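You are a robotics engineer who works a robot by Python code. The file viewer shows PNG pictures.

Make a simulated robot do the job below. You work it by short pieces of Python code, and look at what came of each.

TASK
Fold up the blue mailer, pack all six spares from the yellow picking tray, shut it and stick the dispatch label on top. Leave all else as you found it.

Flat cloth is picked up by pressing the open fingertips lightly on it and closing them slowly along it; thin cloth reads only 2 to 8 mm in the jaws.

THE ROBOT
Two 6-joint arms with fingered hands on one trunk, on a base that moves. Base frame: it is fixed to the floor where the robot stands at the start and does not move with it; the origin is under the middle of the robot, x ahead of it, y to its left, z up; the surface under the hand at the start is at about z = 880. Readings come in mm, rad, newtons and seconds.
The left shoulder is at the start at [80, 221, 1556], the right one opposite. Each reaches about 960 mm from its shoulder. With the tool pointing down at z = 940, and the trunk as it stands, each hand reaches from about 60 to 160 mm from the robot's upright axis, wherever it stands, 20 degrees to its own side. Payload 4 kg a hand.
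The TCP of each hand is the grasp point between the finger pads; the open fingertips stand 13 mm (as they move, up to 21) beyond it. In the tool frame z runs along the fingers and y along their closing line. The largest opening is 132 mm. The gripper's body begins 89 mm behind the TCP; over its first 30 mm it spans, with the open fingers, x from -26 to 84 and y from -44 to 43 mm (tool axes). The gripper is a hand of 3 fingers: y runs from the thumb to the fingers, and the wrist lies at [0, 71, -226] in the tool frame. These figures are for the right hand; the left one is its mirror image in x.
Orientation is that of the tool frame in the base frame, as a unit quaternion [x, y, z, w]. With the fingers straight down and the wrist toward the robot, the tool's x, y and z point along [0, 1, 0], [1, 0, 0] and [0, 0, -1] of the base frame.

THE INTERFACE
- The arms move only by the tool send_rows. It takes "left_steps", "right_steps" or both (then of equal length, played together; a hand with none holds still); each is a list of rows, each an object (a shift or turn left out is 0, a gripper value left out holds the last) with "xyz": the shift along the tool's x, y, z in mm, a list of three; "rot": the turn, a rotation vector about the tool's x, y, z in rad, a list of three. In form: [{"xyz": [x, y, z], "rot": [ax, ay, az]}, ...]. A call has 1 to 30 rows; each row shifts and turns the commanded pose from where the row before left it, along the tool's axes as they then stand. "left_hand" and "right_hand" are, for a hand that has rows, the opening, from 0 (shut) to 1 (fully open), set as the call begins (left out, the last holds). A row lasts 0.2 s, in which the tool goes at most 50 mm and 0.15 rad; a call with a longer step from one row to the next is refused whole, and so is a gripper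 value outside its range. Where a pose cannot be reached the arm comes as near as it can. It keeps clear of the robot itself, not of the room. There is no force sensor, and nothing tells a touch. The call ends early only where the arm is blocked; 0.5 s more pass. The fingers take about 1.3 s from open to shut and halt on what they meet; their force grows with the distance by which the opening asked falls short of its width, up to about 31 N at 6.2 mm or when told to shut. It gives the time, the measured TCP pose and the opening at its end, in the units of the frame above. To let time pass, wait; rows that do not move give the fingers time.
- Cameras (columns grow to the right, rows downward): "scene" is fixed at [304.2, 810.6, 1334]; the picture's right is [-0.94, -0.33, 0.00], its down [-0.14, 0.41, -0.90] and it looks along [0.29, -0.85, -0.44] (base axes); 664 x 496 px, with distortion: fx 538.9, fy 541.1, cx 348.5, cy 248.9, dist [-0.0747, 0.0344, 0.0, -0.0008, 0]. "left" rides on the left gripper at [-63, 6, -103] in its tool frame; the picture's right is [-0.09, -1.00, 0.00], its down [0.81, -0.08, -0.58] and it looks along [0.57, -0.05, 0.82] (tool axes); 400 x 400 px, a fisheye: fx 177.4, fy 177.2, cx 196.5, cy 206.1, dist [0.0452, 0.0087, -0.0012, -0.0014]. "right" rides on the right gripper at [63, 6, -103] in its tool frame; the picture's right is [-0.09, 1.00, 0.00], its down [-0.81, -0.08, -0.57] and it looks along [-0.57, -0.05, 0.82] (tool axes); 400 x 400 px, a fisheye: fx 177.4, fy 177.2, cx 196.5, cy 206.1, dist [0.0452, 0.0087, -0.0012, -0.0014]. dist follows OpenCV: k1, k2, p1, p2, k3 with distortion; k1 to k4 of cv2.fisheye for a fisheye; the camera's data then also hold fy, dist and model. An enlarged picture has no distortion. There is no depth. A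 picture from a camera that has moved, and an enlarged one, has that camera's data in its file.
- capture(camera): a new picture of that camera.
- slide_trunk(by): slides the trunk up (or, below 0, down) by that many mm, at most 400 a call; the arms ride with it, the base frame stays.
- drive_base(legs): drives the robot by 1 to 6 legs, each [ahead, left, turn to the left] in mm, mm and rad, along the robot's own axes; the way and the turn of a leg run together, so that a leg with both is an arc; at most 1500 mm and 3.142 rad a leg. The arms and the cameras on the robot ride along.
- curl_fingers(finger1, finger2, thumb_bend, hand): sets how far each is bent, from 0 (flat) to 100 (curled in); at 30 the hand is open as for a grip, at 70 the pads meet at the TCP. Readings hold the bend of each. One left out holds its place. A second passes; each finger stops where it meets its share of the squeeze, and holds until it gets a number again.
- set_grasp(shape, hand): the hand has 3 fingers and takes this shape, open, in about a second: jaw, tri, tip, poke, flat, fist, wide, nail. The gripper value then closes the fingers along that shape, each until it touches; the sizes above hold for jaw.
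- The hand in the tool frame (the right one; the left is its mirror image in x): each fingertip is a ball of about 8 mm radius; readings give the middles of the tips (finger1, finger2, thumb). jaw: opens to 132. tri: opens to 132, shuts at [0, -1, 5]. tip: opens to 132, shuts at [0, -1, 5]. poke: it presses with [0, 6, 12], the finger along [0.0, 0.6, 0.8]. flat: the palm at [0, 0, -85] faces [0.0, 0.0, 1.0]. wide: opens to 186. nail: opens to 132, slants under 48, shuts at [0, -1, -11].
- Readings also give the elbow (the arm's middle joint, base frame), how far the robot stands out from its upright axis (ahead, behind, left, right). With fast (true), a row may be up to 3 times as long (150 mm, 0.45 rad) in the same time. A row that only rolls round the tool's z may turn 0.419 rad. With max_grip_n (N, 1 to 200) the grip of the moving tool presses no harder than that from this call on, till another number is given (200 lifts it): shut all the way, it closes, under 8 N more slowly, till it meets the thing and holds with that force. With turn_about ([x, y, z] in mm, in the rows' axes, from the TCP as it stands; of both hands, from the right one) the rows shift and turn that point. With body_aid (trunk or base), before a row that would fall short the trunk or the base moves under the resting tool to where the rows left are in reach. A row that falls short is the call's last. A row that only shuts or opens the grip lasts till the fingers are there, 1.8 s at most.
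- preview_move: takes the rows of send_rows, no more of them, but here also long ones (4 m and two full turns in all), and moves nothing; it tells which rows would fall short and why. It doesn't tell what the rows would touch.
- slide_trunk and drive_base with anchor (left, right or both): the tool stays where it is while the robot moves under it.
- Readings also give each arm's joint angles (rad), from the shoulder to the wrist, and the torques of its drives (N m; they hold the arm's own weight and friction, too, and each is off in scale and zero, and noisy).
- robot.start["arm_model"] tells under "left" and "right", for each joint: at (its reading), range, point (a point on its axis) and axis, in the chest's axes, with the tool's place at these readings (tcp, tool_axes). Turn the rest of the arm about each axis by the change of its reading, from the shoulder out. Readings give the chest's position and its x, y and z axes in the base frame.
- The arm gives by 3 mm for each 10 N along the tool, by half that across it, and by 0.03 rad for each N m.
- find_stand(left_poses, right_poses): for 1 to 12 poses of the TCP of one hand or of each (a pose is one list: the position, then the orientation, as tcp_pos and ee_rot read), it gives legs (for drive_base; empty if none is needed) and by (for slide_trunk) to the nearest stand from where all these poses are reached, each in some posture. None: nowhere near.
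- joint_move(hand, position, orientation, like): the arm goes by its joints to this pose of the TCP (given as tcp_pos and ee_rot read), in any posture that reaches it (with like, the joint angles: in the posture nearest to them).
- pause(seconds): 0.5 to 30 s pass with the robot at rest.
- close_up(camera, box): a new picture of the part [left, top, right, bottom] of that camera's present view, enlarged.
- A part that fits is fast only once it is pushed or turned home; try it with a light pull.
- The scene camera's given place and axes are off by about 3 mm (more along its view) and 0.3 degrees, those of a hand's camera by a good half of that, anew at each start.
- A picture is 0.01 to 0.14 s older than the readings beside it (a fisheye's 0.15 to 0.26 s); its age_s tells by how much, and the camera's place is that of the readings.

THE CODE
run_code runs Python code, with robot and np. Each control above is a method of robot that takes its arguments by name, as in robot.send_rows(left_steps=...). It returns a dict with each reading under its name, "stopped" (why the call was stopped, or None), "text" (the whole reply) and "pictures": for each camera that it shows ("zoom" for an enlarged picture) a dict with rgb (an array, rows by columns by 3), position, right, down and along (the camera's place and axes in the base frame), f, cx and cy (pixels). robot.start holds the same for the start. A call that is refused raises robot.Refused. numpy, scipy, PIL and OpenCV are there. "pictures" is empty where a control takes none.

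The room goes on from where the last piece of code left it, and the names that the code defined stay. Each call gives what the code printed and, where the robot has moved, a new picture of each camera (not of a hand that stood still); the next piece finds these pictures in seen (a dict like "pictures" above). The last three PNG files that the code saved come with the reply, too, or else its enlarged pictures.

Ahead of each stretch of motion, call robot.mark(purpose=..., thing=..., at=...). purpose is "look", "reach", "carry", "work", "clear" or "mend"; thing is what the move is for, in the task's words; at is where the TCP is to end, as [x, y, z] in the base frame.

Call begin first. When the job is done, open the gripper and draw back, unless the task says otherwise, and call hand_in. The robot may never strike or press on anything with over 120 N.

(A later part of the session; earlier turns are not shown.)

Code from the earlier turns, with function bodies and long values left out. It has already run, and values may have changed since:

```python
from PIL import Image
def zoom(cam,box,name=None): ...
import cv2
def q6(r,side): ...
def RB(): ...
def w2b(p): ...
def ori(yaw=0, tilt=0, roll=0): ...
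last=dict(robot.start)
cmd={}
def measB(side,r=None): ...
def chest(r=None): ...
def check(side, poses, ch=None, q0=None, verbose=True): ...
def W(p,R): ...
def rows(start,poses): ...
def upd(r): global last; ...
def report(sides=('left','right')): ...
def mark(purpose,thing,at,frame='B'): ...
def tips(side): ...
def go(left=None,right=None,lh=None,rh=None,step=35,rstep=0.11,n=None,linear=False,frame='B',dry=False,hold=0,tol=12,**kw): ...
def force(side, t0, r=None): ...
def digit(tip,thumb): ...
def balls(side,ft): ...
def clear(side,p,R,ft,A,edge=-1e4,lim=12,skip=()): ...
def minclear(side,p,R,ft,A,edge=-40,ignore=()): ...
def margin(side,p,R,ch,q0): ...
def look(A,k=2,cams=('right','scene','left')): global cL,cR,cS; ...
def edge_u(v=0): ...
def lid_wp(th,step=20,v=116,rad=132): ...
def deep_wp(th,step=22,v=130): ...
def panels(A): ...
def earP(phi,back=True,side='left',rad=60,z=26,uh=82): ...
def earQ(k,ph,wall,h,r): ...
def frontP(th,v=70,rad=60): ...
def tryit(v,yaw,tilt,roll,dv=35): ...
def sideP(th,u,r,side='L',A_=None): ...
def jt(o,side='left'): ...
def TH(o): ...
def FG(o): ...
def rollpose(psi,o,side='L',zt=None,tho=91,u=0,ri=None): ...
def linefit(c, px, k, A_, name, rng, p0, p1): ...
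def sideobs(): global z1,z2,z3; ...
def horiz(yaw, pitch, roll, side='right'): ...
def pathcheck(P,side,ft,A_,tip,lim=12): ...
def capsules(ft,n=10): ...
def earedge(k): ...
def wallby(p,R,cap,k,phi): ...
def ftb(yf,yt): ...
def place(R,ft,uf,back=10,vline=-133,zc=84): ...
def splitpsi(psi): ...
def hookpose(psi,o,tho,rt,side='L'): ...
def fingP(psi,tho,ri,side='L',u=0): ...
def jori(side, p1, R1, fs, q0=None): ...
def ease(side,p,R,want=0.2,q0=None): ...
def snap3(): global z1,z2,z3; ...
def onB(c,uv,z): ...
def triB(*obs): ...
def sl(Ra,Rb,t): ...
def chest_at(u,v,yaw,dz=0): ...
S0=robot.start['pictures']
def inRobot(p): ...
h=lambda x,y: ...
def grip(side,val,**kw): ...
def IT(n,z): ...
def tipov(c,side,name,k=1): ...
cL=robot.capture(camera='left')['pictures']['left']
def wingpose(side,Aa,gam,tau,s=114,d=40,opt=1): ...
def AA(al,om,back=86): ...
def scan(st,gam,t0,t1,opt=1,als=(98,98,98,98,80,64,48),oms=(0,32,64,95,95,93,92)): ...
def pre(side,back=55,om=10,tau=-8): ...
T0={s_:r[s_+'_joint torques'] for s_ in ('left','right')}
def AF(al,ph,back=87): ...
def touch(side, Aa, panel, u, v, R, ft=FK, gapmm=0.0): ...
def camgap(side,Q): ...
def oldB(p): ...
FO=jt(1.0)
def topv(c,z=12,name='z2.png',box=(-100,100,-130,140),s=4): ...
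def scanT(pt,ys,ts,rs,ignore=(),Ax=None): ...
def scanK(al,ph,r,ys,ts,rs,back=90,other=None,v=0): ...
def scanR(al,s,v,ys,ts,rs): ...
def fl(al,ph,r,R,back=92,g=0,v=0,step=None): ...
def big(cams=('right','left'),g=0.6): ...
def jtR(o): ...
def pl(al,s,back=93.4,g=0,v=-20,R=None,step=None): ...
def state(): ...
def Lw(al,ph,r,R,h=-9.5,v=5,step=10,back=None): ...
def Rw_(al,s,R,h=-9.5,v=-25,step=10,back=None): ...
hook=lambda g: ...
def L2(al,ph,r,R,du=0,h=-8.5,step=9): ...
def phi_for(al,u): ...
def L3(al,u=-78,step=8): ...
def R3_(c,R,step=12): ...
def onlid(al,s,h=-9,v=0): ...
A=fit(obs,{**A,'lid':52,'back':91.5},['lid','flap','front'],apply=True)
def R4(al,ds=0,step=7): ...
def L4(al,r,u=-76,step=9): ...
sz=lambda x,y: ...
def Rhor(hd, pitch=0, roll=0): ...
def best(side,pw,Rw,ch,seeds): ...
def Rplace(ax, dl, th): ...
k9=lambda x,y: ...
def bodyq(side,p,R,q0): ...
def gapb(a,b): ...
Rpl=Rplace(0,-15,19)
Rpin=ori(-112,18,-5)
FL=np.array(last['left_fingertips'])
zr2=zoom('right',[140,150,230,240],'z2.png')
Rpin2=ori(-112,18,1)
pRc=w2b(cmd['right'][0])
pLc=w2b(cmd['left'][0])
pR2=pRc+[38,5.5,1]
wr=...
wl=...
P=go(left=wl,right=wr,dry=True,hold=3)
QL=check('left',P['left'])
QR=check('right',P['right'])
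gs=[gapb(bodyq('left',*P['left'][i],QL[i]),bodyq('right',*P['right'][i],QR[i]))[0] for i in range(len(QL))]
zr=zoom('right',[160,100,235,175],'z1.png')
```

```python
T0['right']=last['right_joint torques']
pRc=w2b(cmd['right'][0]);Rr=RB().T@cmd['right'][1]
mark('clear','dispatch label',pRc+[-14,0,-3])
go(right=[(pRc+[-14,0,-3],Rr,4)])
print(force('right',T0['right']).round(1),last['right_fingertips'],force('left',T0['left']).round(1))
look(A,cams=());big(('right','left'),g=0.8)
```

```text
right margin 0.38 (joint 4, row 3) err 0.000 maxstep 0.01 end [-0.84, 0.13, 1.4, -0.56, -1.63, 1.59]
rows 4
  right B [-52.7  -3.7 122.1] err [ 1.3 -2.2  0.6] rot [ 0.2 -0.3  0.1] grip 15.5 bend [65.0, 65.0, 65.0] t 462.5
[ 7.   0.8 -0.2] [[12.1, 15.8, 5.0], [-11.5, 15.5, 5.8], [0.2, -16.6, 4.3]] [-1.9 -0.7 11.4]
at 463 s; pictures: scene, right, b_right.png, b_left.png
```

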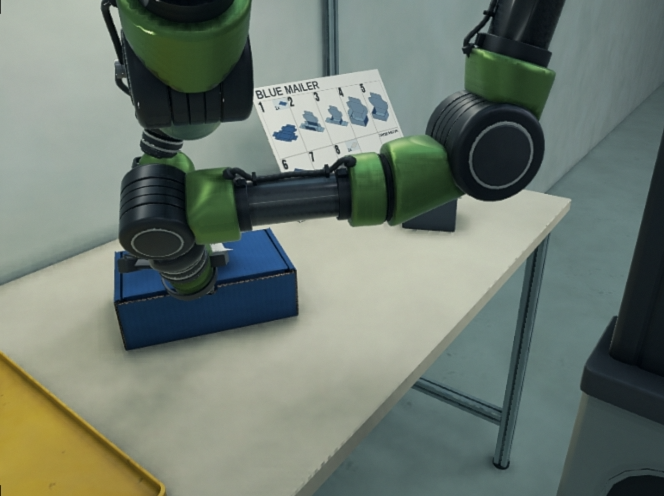

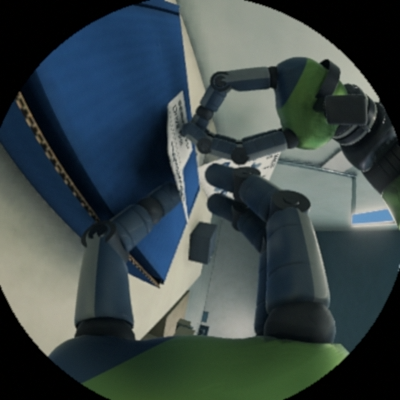

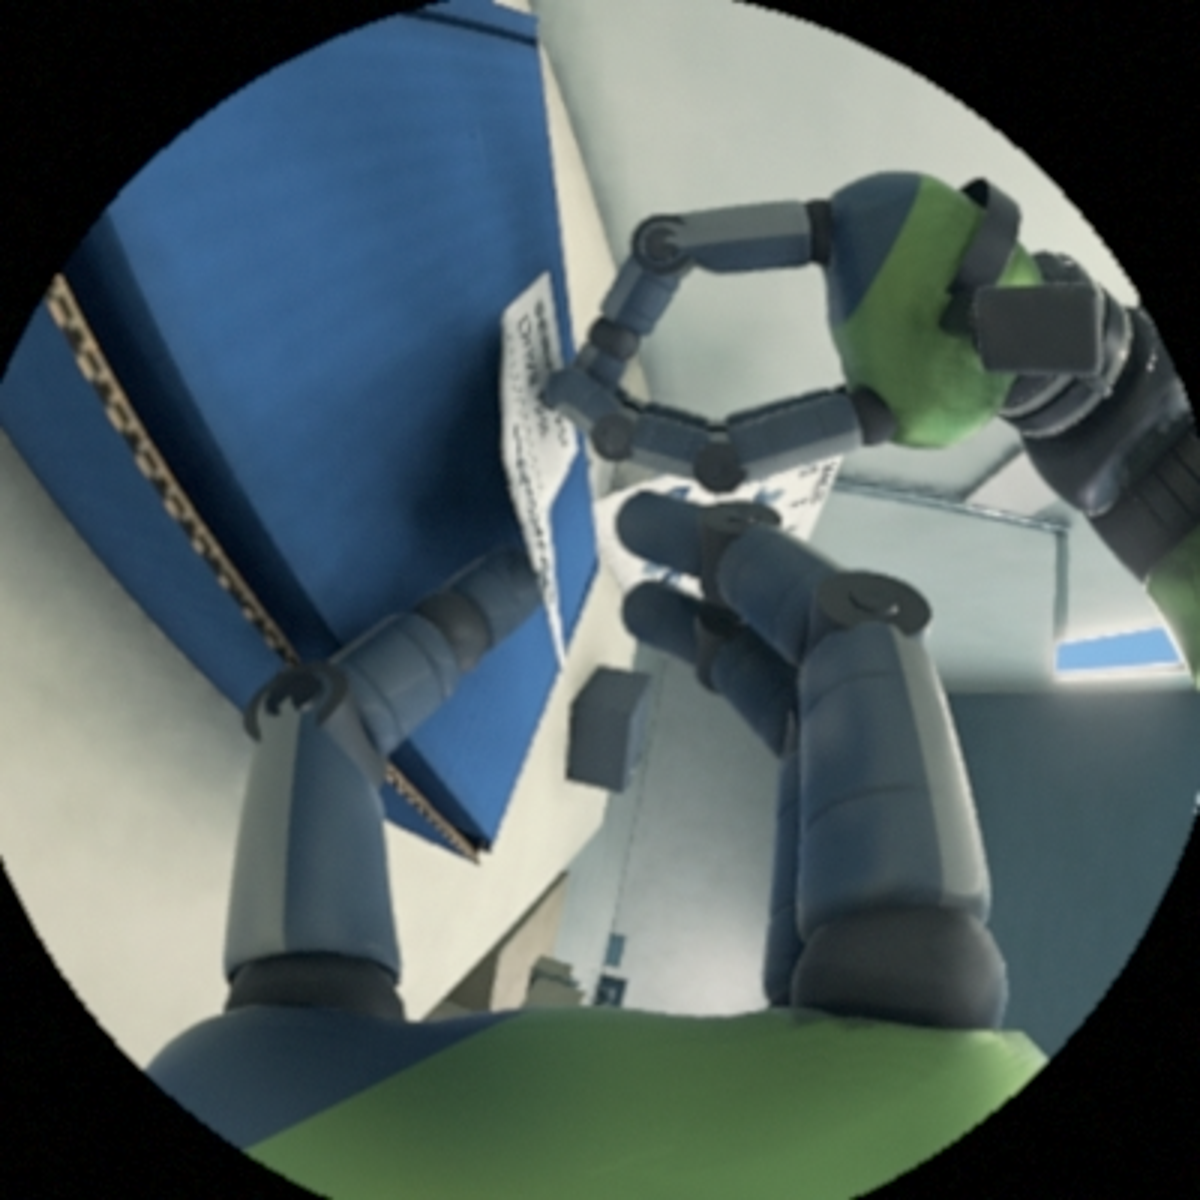

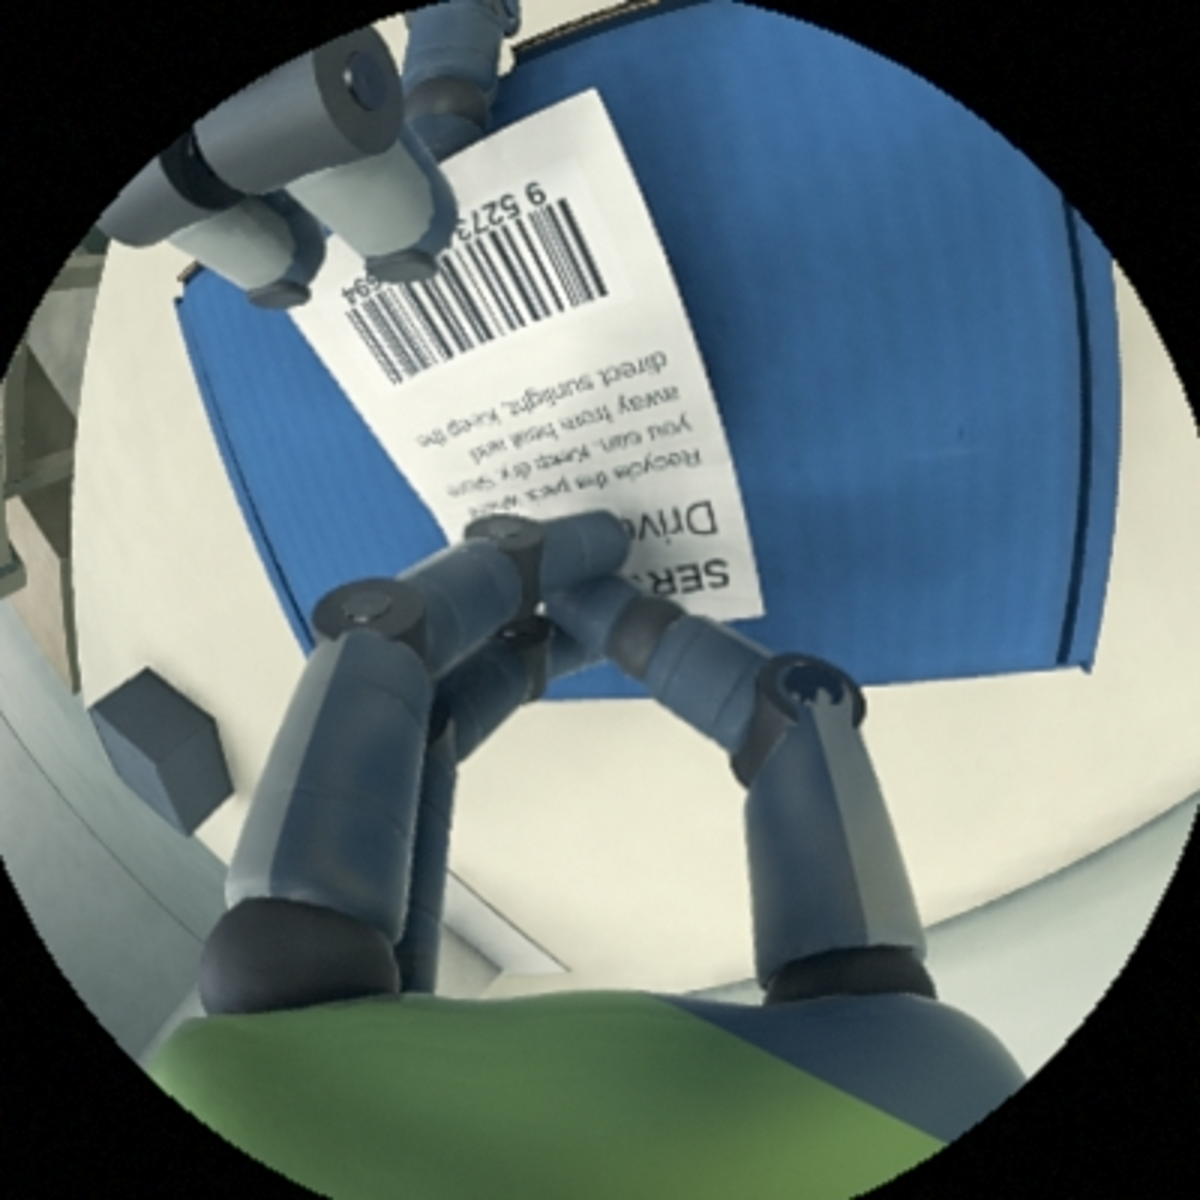

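```python
t3=lambda x,y:((x+.5)/3-.5,(y+.5)/3-.5)
print('far corner',onB(cL,[t3(764,615)],83.5).round(1),'box back-left',onB(cL,[t3(1091,668)],82).round(1))
for o in (0,0.12,0.25,0.4,0.55,0.7,0.85,1):
    J=digit(np.array(jtR(o)[2],float),1);d=J[3]-J[2];print(o,round(np.degrees(np.arctan2(d[1],d[2]))),end='; ')
print();print(tips('right').round(1))
def ballgap(pl_,ftl,pr_,ftr):
    N1,C1,r1=balls('left',ftl);N2,C2,r2=balls('right',ftr);C1=pl_[0]+C1@pl_[1].T;C2=pr_[0]+C2@pr_[1].T
    D=np.linalg.norm(C1[:,None]-C2[None],axis=2)-r1[:,None]-r2[None];i,j=np.unravel_index(D.argmin(),D.shape);return round(D.min()),N1[i],N2[j]
bL=bodyq('left',*cmd['left'],q6(last,'left'));q=q6(last,'right')
for o,th,c in [(0.12,18,(-53,-3,104)),(0.4,15,(-48,-3,101)),(0.7,10,(-44,-3,100)),(1,5,(-40,-3,103)),(1,5,(-62,-3,103))]:
    R=Rplace(0,-15,th);p=np.array(c)-R@jtR(o)[2];m,q=margin('right',p,R,chest(),q)
    print(o,th,p.round(),round(m,2),gapb(bL,bodyq('right',*W(p,R),q)),ballgap(measB('left'),FL,(p,R),jtR(o)),clear('right',p,R,jtR(o),A,lim=10))
```

```text
far corner [[51.8 38.4 83.5]] box back-left [[ 76.5 125.1  82. ]]
0 33; 0.12 30; 0.25 27; 0.4 21; 0.55 14; 0.7 5; 0.85 -5; 1 -24; 
[[-40.4   6.7 134.8]
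 [-45.5 -16.3 136. ]
 [-53.8  -4.5 105. ]]
0.12 18 [-52.  -2. 121.] 0.38 (30, 'elbow', 'fore') (43, 'f11', 'f12') th1-front:5 th1-lid:6 th2-lid:7 th1-flap:7 th2-flap:8 th0-front:9
0.4 15 [-43.  -2. 136.] 0.38 (27, 'elbow', 'fore') (26, 'cam', 'f11') th1-lid:5 th1-front:6 th2-lid:7 th1-flap:7 th0-front:8 th2-flap:9
0.7 10 [-38.  -2. 155.] 0.38 (25, 'cam', 'fing') (18, 'cam', 'f12') th1-lid:10 th2-lid:10
1 5 [-37.  -2. 178.] 0.37 (17, 'elbow', 'wrist') (35, 'cam', 'f12') 
1 5 [-59.  -2. 178.] 0.33 (11, 'elbow', 'wrist') (44, 'cam', 'f12')
at 463 s; pictures: none, as the robot has not moved
```

```python
ps=[]
for i in range(1,6):
    o=min(1,0.12+0.154*(i+0.8));t=(o-0.12)/0.88;R=Rplace(0,-15,18-17*t)
    c=np.array([-49.5+1.5*t,-3,105-2*t]);ps.append((c-R@jtR(o)[2],R))
R=Rplace(0,-15,1)
for u in (-48,-52,-57,-62,-67,-72): ps.append((np.array([u,-3,103.])-R@jtR(1)[2],R))
Pr=[W(*x) for x in ps];pl0,Rl0=cmd['left'];Pl=[(pl0+[0,0,-min(2,0.7*(i+1))],Rl0) for i in range(len(Pr))]
QR=check('right',Pr);print([gapb(bL,bodyq('right',*Pr[i],QR[i]))[0] for i in range(len(Pr))])
args=dict(left_steps=rows(cmd['left'],Pl),right_steps=rows(cmd['right'],Pr))
pv=robot.preview_move(**args)['text'];print(pv[:200]);assert 'would fall short' not in pv
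mark('clear','dispatch label: peel the thumb off',ps[-1][0])
upd(robot.send_rows(**args,right_hand=1.0,max_grip_n=200));cmd['left']=Pl[-1];cmd['right']=Pr[-1]
print(last['stopped']);report();print(tips('right').round(1),force('right',T0['right']).round(1),force('left',T0['left']).round(1))
look(A,cams=());big(('right','left'),g=0.8)
```

```text
right margin 0.33 (joint 4, row 10) err 0.000 maxstep 0.05 end [-0.97, 0.11, 1.41, -0.84, -1.68, 1.73]
[30, 30, 28, 26, 24, 24, 24, 23, 22, 22, 22]
every row is in reach
left fingertips at the last pose, as now bent (base frame): [[787.0, 174.0, 969.0], [797.0, 152.0, 966.0], [790.0, 162.0, 971.0]]
right fingertips at the last pose, as now bent (
None
  left B [35.2  3.  93.8] err [ 0.2 -1.   6.8] rot [-0.3 -0.8 -0.2] grip 0.0 bend [73.0, 74.0, 74.0] t 465.2
  right B [-74.9  -3.5 179.4] err [-0.4 -1.5  1.5] rot [0.2 0.  0.5] grip 131.5 bend [30.0, 30.0, 30.0] t 465.2
[[-65.8   7.3 252.8]
 [-72.  -16.7 252.8]
 [-72.1  -4.3 105. ]] [ 0.4  1.  -0.2] [-0.8 -3.1 14.8]
at 465 s; pictures: scene, right, b_right.png, b_left.png
```

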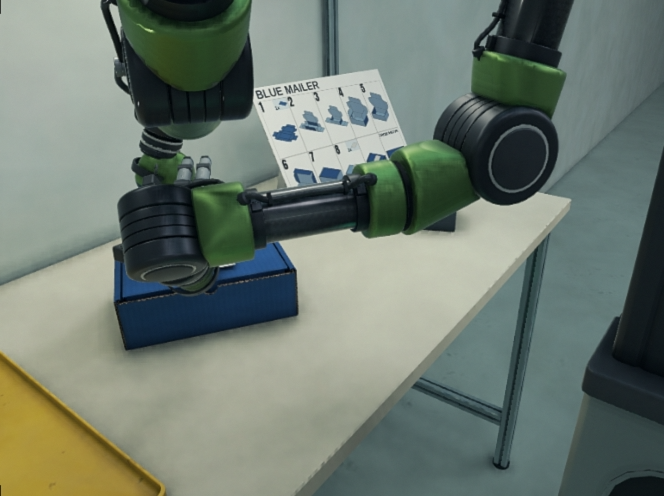

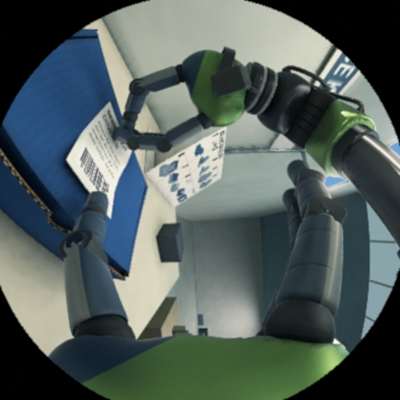

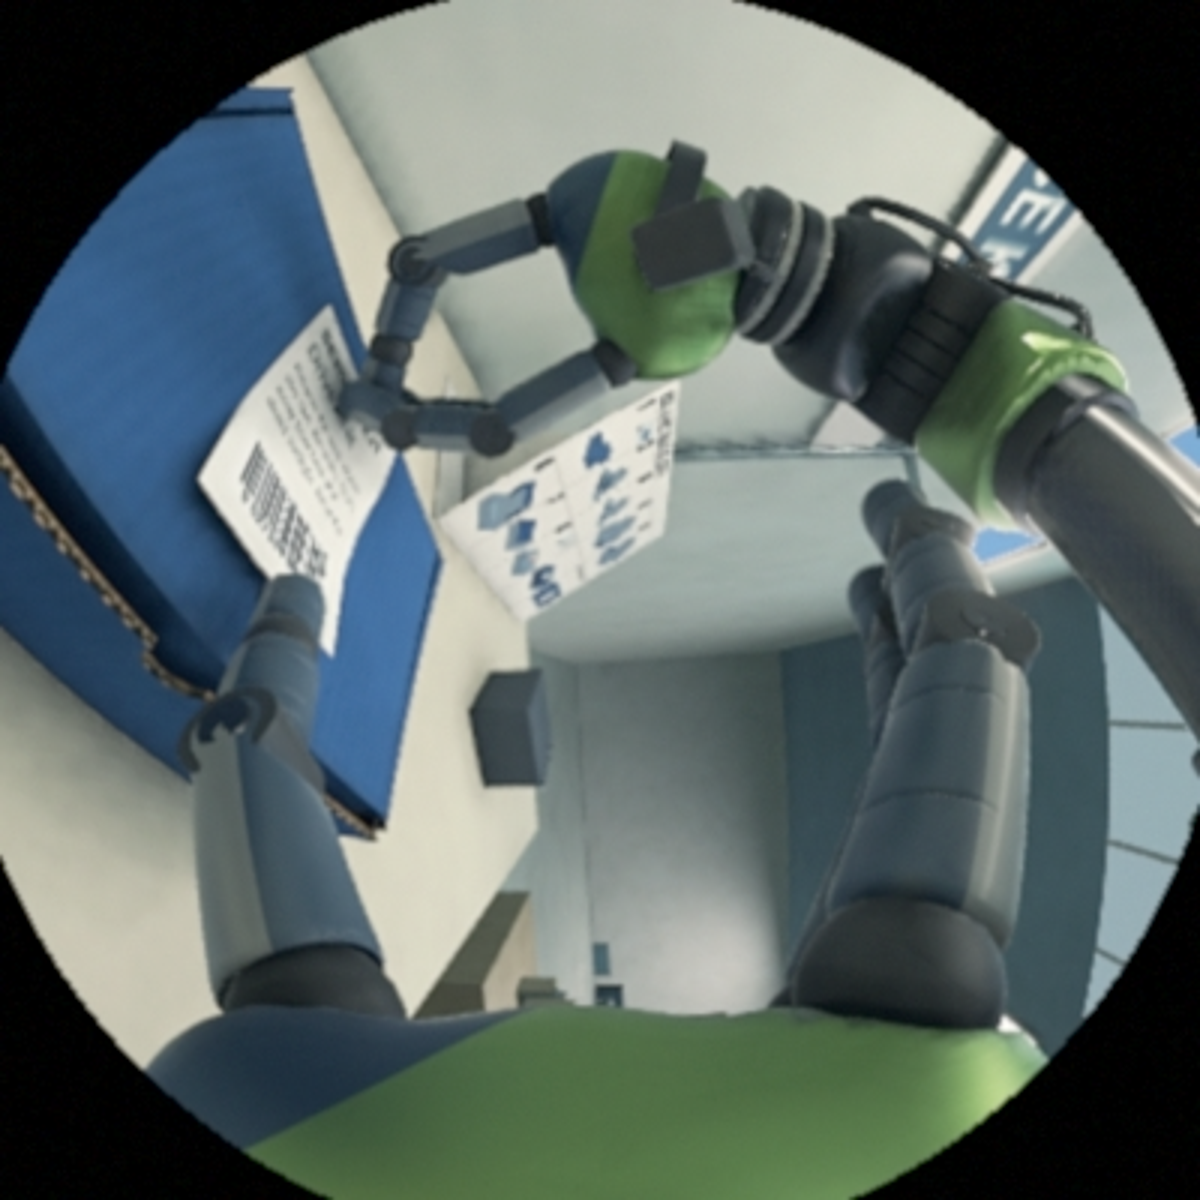

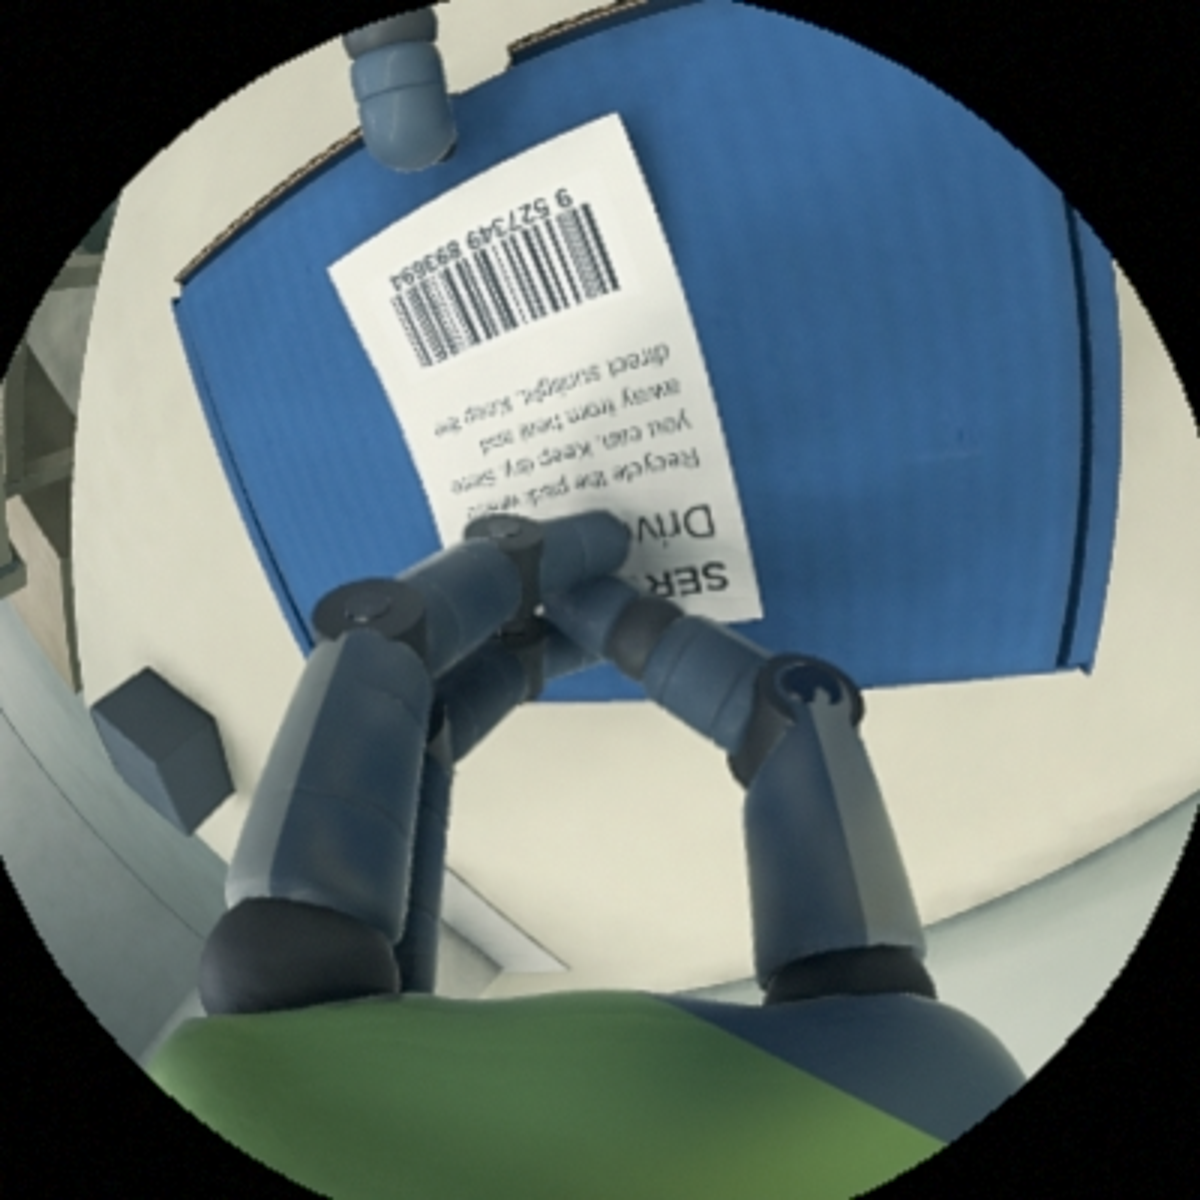

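```python
pRc=w2b(cmd['right'][0]);Rr=RB().T@cmd['right'][1];pLc=w2b(cmd['left'][0])
wrW=[W(pRc+[-6,-22,10],Rplace(6,-15,1)),(np.array([712,110,1075.]),Rhor(-38,5)),(np.array([700,30,1080.]),Rhor(-26,10)),(np.array([672,-20,1085.]),Rhor(-20,14))]
P=go(right=wrW,frame='W',dry=True,step=38,rstep=0.09)
QR=check('right',P['right'])
print([(gapb(bL,bodyq('right',*P['right'][i],QR[i]))[0],round(minclear('right',w2b(P['right'][i][0]),RB().T@P['right'][i][1],jtR(1),A,edge=-1e4))) for i in range(len(QR))])
mark('clear','dispatch label',wrW[-1][0],frame='W')
go(right=wrW,frame='W',step=38,rstep=0.09)
zs=zoom('scene',[120,205,300,340],'z2.png');Image.open('z2.png').resize((1100,820),Image.BICUBIC).save('z2.png')
```

```text
right margin 0.35 (joint 4, row 0) err 0.000 maxstep 0.32 end [0.3, -0.35, 2.08, 0.18, -1.13, -0.31]
rows 10 every row is in reach
right fingertips at the last pose, as now bent (base frame): [[696.0, -17.0, 1157.0], [687.0, -39.0, 1157.0], [657.0, -15.0, 1012.0]]
right margin 0.35 (joint 4, row 0) err 0.000 maxstep 0.32 end [0.3, -0.35, 2.08, 0.18, -1.13, -0.31]
[(12, 21), (6, 24), (7, 26), (26, 27), (42, 29), (48, 30), (58, 31), (75, 39), (98, 60), (130, 93)]
right margin 0.35 (joint 4, row 0) err 0.000 maxstep 0.32 end [0.3, -0.35, 2.08, 0.18, -1.13, -0.31]
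rows 10
  right B [  93.1 -211.5  204.6] err [-1.3 -3.  -0.4] rot [ 0.1 -0.4 -0. ] grip 131.5 bend [30.0, 30.0, 30.0] t 468.5
at 469 s; pictures: scene, right, z2.png
```

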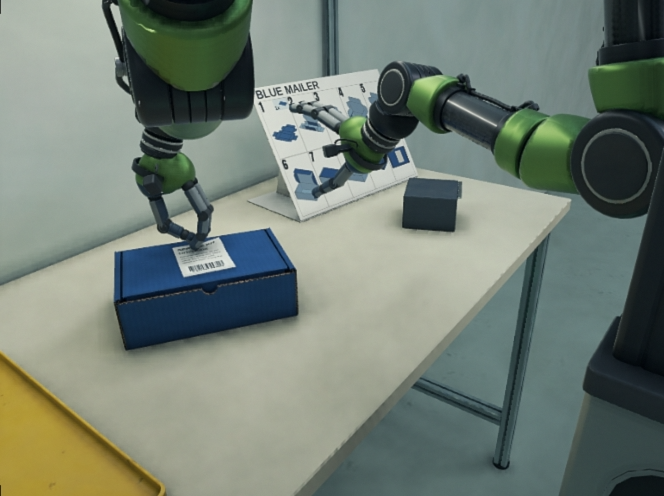

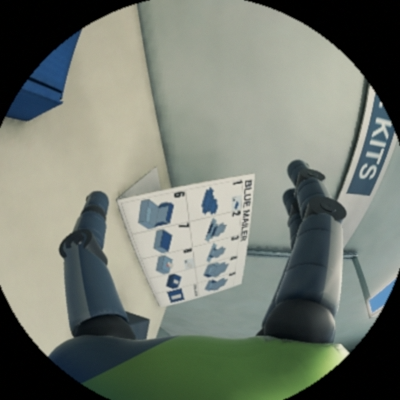

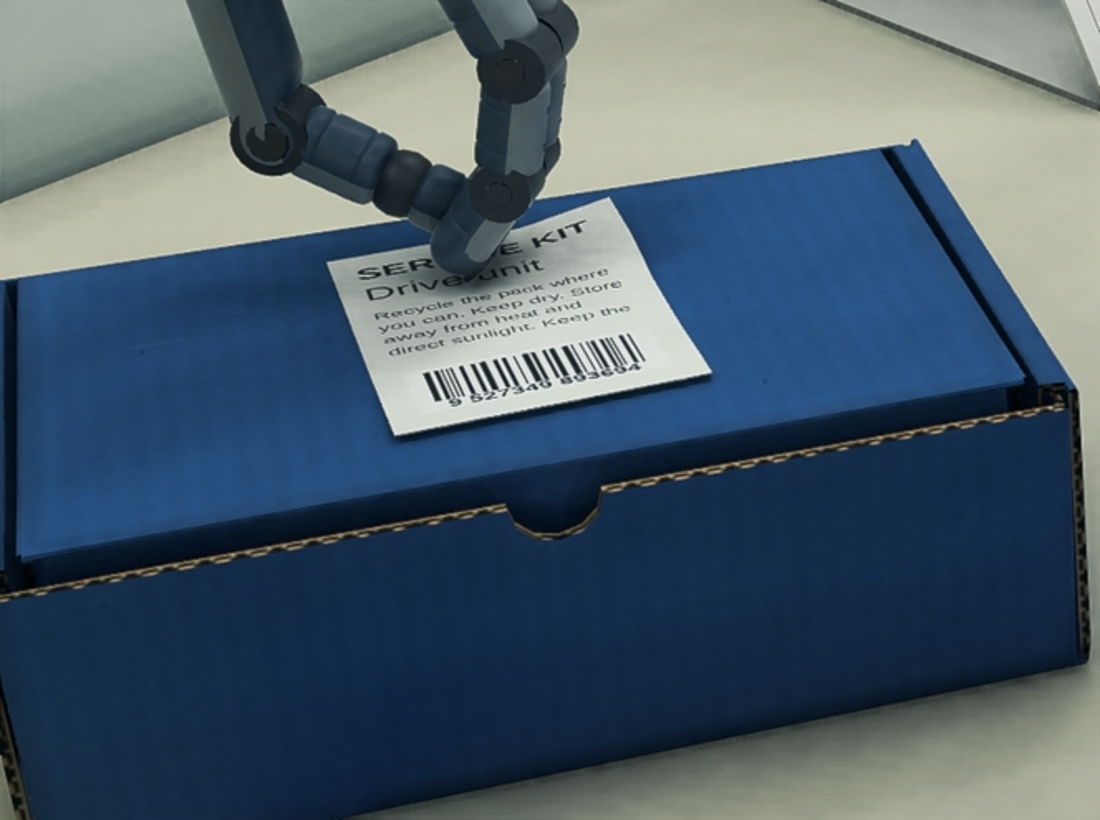

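```python
pLc=w2b(cmd['left'][0])
def dab(u,z,R,first=None):
    return [(np.array([u+9,2,103.]),R,14),(np.array([u,2,97.]),R,9),(np.array([u,2,z]),R,5)]
mark('work','dispatch label: press it down',[-4,2,89])
go(left=[(pLc+[-3,0,14],sl(Rpin,Rpin2,0.3),9)]+dab(-4,88.5,Rpin2),hold=1)
print(tips('left').round(1),force('left',T0['left']).round(1))
mark('work','dispatch label: press it down',[-43,2,89])
go(left=[(np.array([-7,2,101.]),Rpin2,9)]+dab(-43,88.5,Rpin2),hold=1)
print(tips('left').round(1),force('left',T0['left']).round(1))
zs=zoom('scene',[120,205,300,340],'z2.png');Image.open('z2.png').resize((1100,820),Image.BICUBIC).save('z2.png')
look(A,cams=());big(('left',),g=0.8)
```

```text
left margin 0.54 (joint 4, row 3) err 0.000 maxstep 0.15 end [-0.55, 0.45, 1.14, -0.35, -1.44, -1.91]
rows 8
  left B [-5.7 -0.7 96.1] err [-1.7 -2.7  7.6] rot [ 0.3  0.1 -0.1] grip 0.0 bend [74.0, 74.0, 74.0] t 470.4
[[-18.5   2.   94.1]
 [  5.3  -5.1  94.5]
 [ -7.   -3.1  98. ]] [-3.3 -0.6 13.8]
left margin 0.47 (joint 4, row 3) err 0.000 maxstep 0.07 end [-0.55, 0.33, 1.32, -0.35, -1.5, -1.93]
rows 8
  left B [-42.8   0.7  97.2] err [ 0.2 -1.3  8.7] rot [ 0.  -0.4  0. ] grip 0.0 bend [74.0, 74.0, 74.0] t 472.1
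[[-55.7   3.4  95.1]
 [-31.8  -3.7  95.7]
 [-44.2  -1.6  99.1]] [-3.  -0.7 16.9]
at 472 s; pictures: scene, left, z2.png, b_left.png
```

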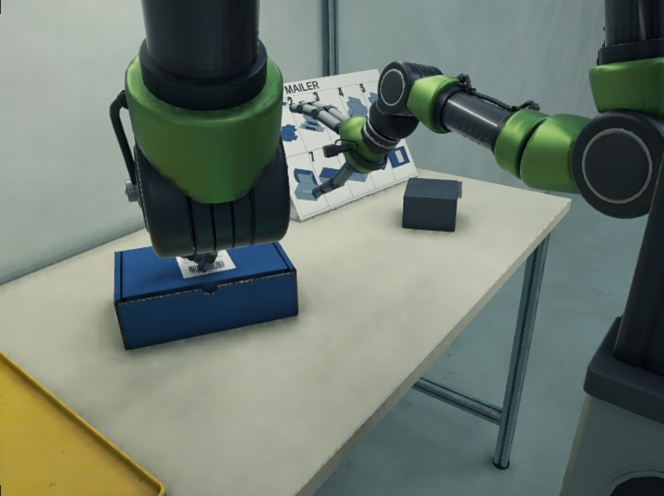

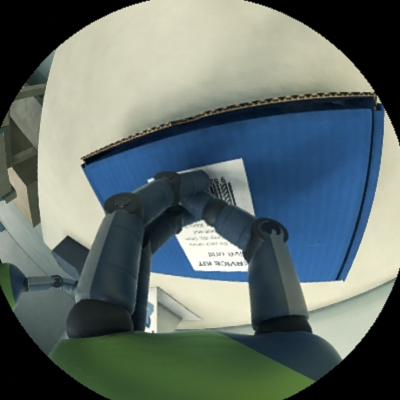

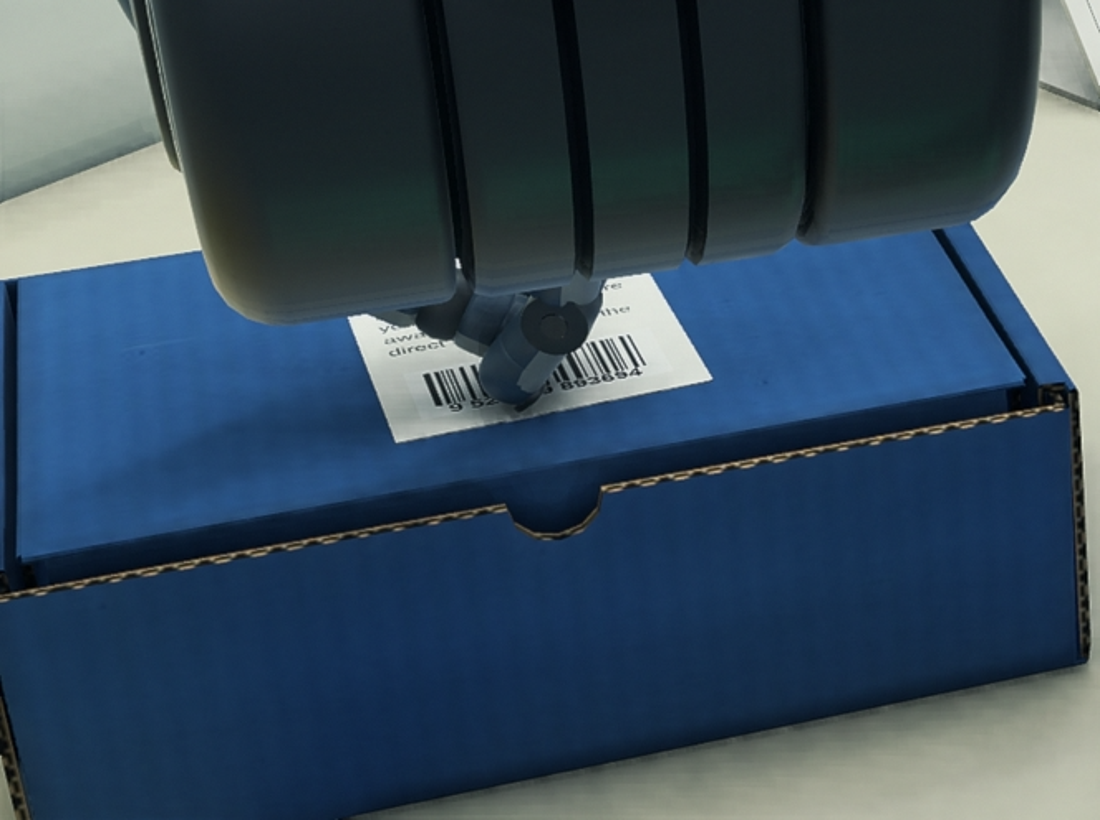

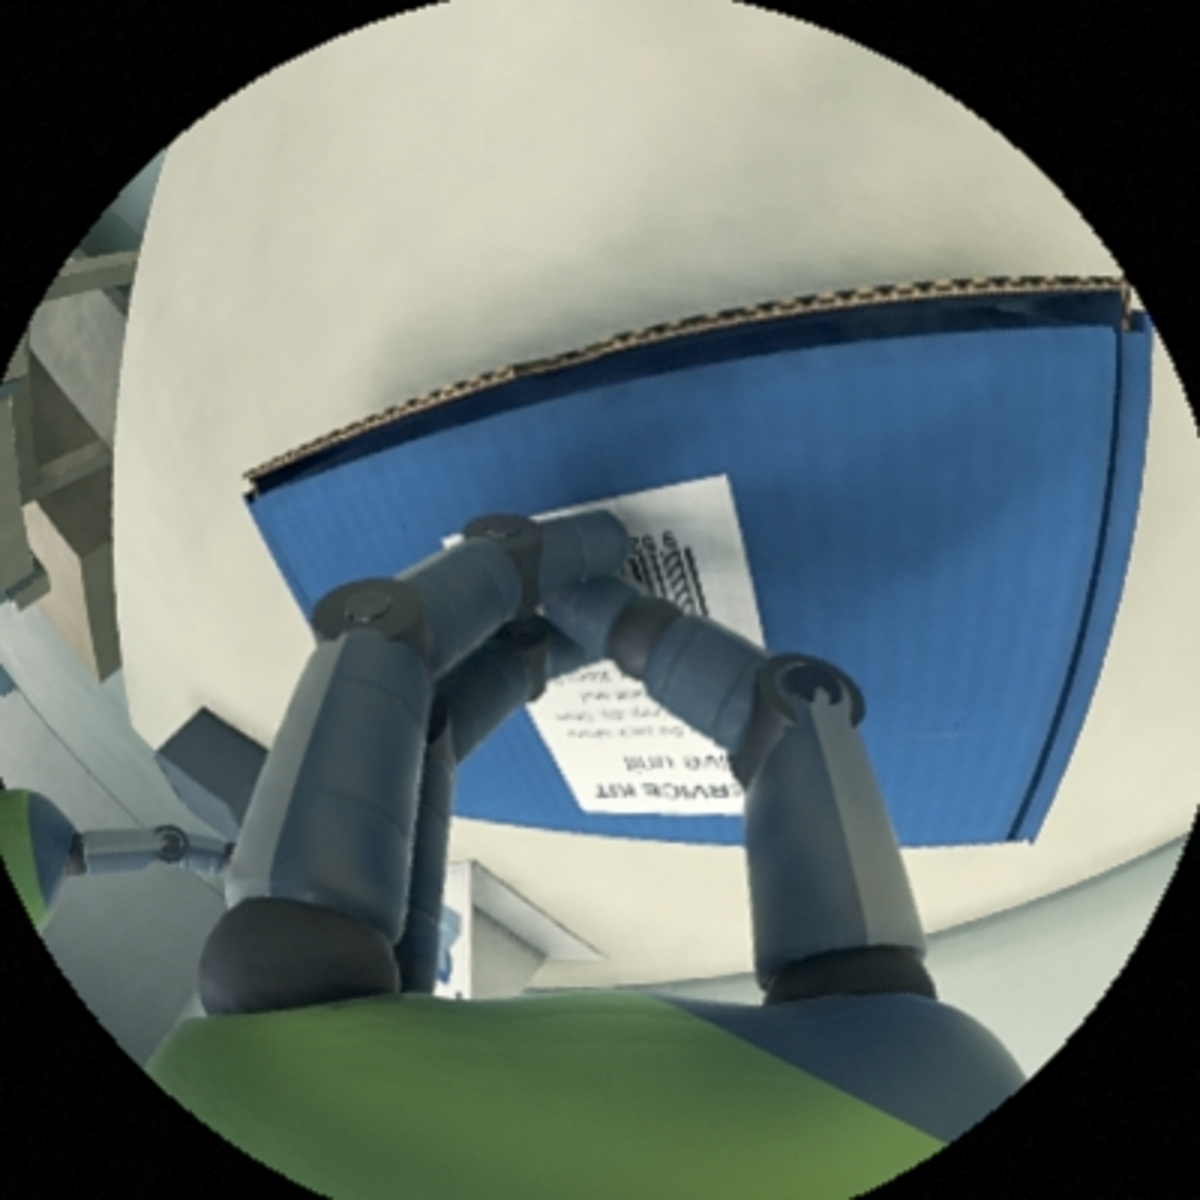

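```python
pF=np.array([-30,190,235.]);RF=ori(-105,15,0)
mark('clear','dispatch label and blue mailer',pF)
go(left=[(np.array([-43,2,104.]),Rpin2,12),(np.array([-42,14,140.]),Rpin2,25)])
wp=[(np.array([-38,70,195.]),sl(Rpin2,RF,0.4)),(pF,RF)]
P=go(left=wp,dry=True);print(camgap('left',check('left',P['left'])),[round(minclear('left',w2b(p),RB().T@R,FO,A,edge=-1e4)) for p,R in P['left']])
go(left=wp,lh=1.0)
look(A,cams=());big(('left','scene'),g=0.85)
zs=zoom('scene',[105,210,310,364],'z2.png');Image.open('z2.png').resize((1328,992),Image.BICUBIC).save('z2.png')
```

```text
left margin 0.38 (joint 4, row 2) err 0.000 maxstep 0.06 end [-0.53, 0.34, 1.46, -0.35, -1.63, -2.0]
rows 3
  left B [-43.1  13.6 141.8] err [-1.1 -0.4  1.8] rot [ 0.  -0.4  0. ] grip 0.0 bend [74.0, 74.0, 74.0] t 473.3
left margin 0.24 (joint 4, row 3) err 0.000 maxstep 0.06 end [-0.22, 0.49, 1.5, -0.37, -1.74, -2.25]
rows 6 every row is in reach
left fingertips at the last pose, as now bent (base frame): [[883.0, 345.0, 1116.0], [895.0, 324.0, 1115.0], [887.0, 334.0, 1119.0]]
left margin 0.24 (joint 4, row 3) err 0.000 maxstep 0.06 end [-0.22, 0.49, 1.5, -0.37, -1.74, -2.25]
[305. 307. 309. 310. 312. 314.] [51, 73, 94, 119, 147, 158]
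left margin 0.24 (joint 4, row 3) err 0.000 maxstep 0.06 end [-0.22, 0.49, 1.5, -0.37, -1.74, -2.25]
rows 6
  left B [-31.  190.2 239.3] err [-1.   0.2  4.3] rot [-0.1 -0.   0.3] grip 132.2 bend [30.0, 30.0, 28.0] t 475.1
at 475 s; pictures: scene, left, b_left.png, b_scene.png, z2.png
```

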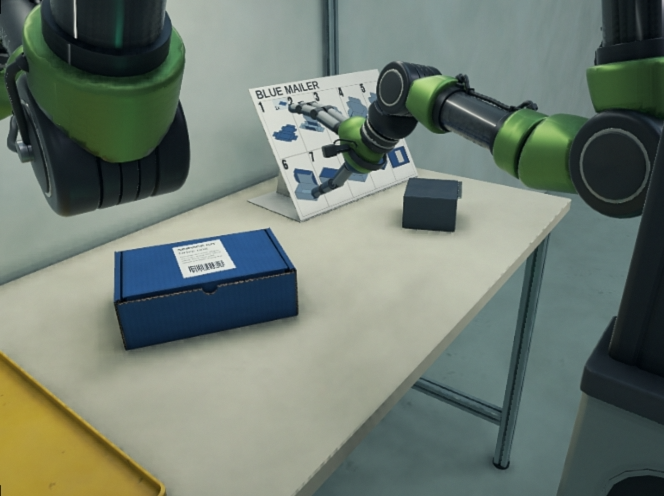

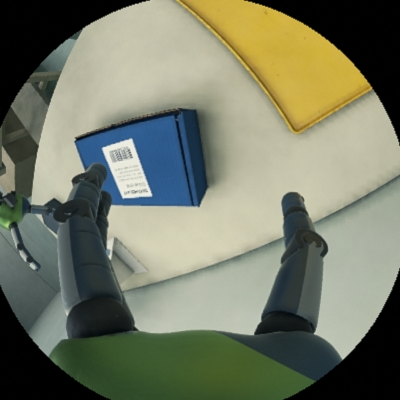

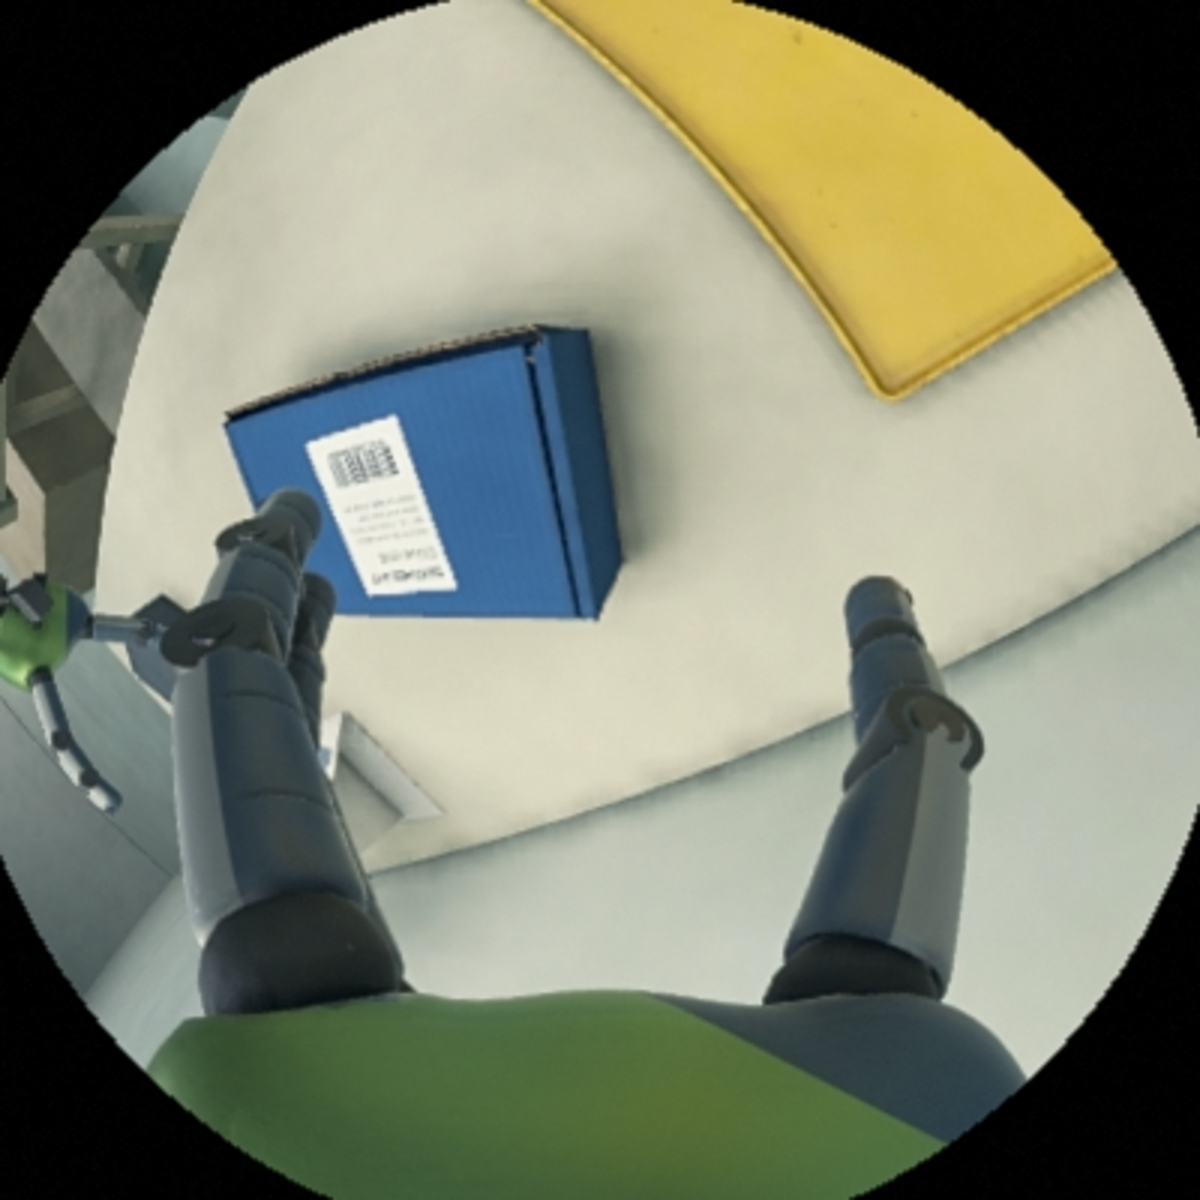

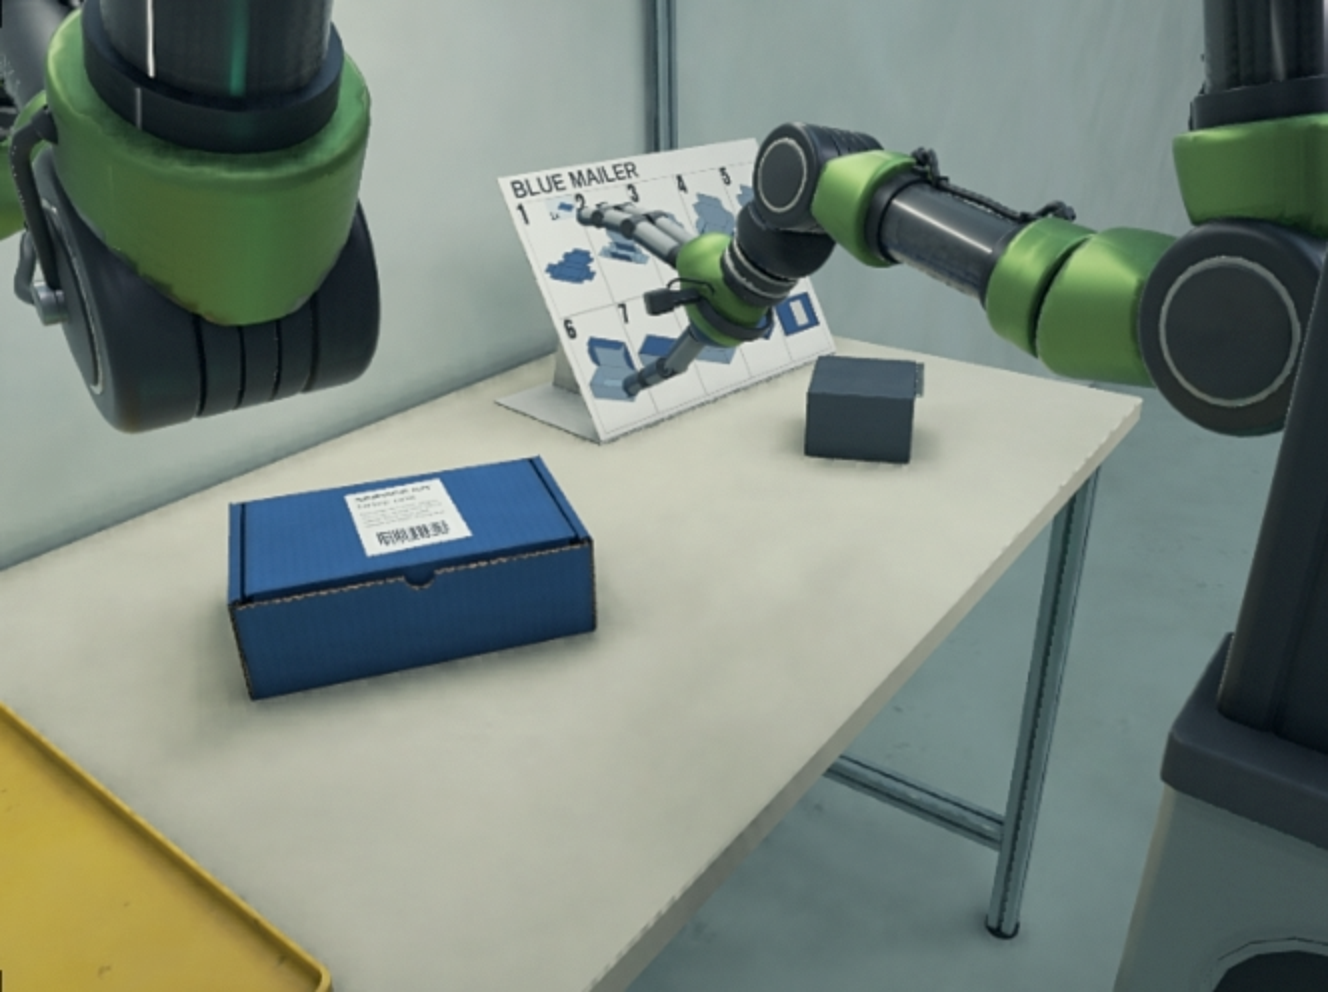

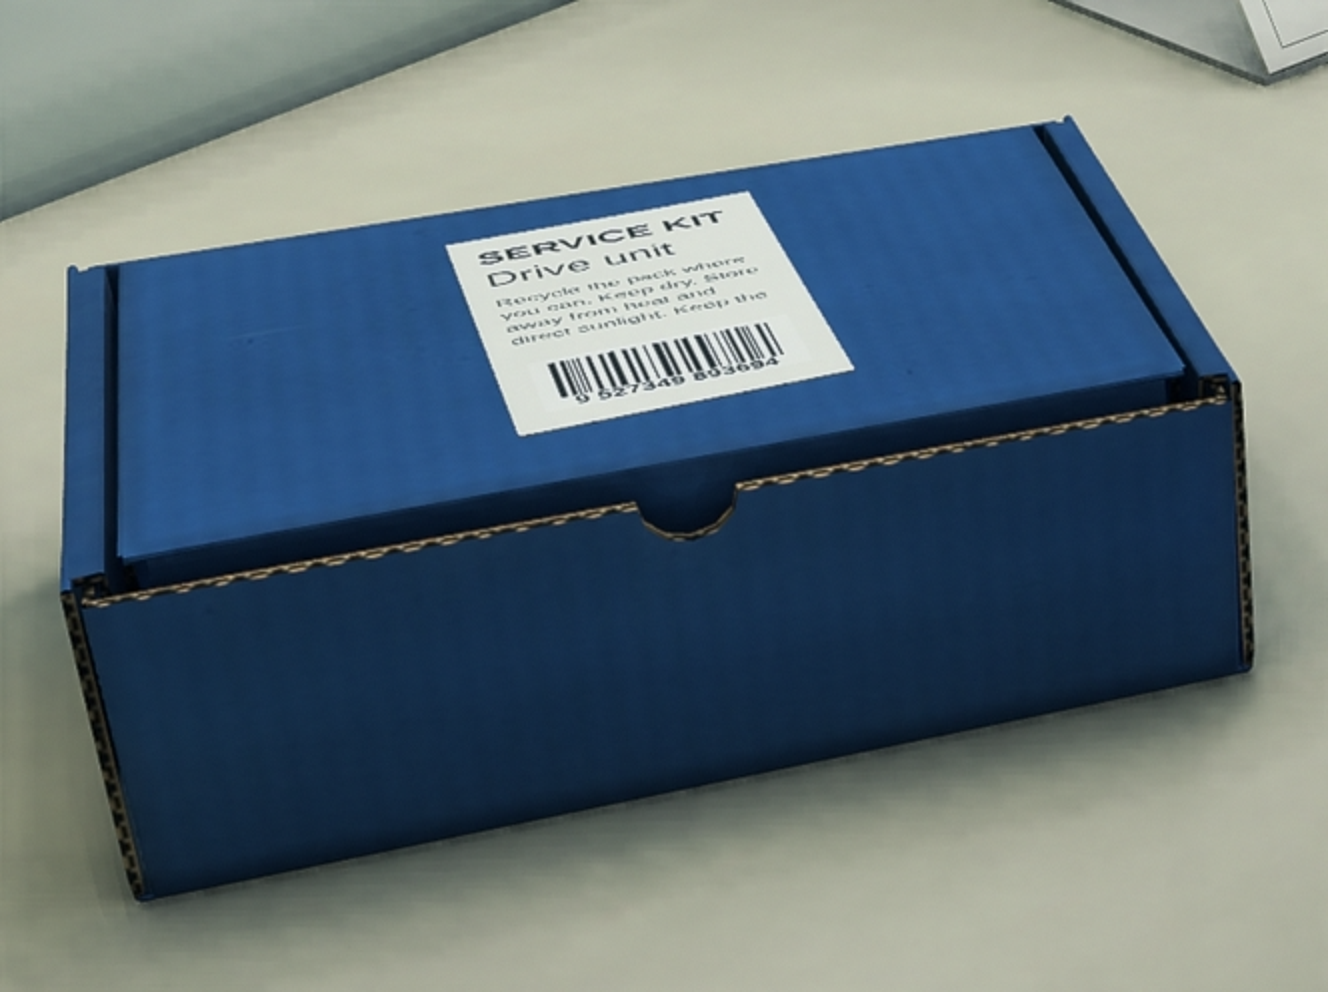

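```python
robot.pause(seconds=4)
zs2=zoom('scene',[105,210,310,364])
d=np.abs(zs2['rgb'].astype(float)-zs['rgb'].astype(float)).mean(2);print('change',d.mean().round(2),np.percentile(cv2.GaussianBlur(d,(5,5),0),99.9).round(1))
c=robot.capture(camera='scene')['pictures']['scene']
s0=S0['scene']['rgb'] if 'scene' in S0 else S0['pictures']['scene']['rgb']
Image.fromarray(((s0.astype(float)+c['rgb'])/2).astype(np.uint8)).resize((1328,992),Image.BICUBIC).save('cmp.png')
Image.fromarray(zs2['rgb']).save('z2.png')
```

```text
change 1.14 5.0
at 479 s; pictures: scene, cmp.png, z2.png
```

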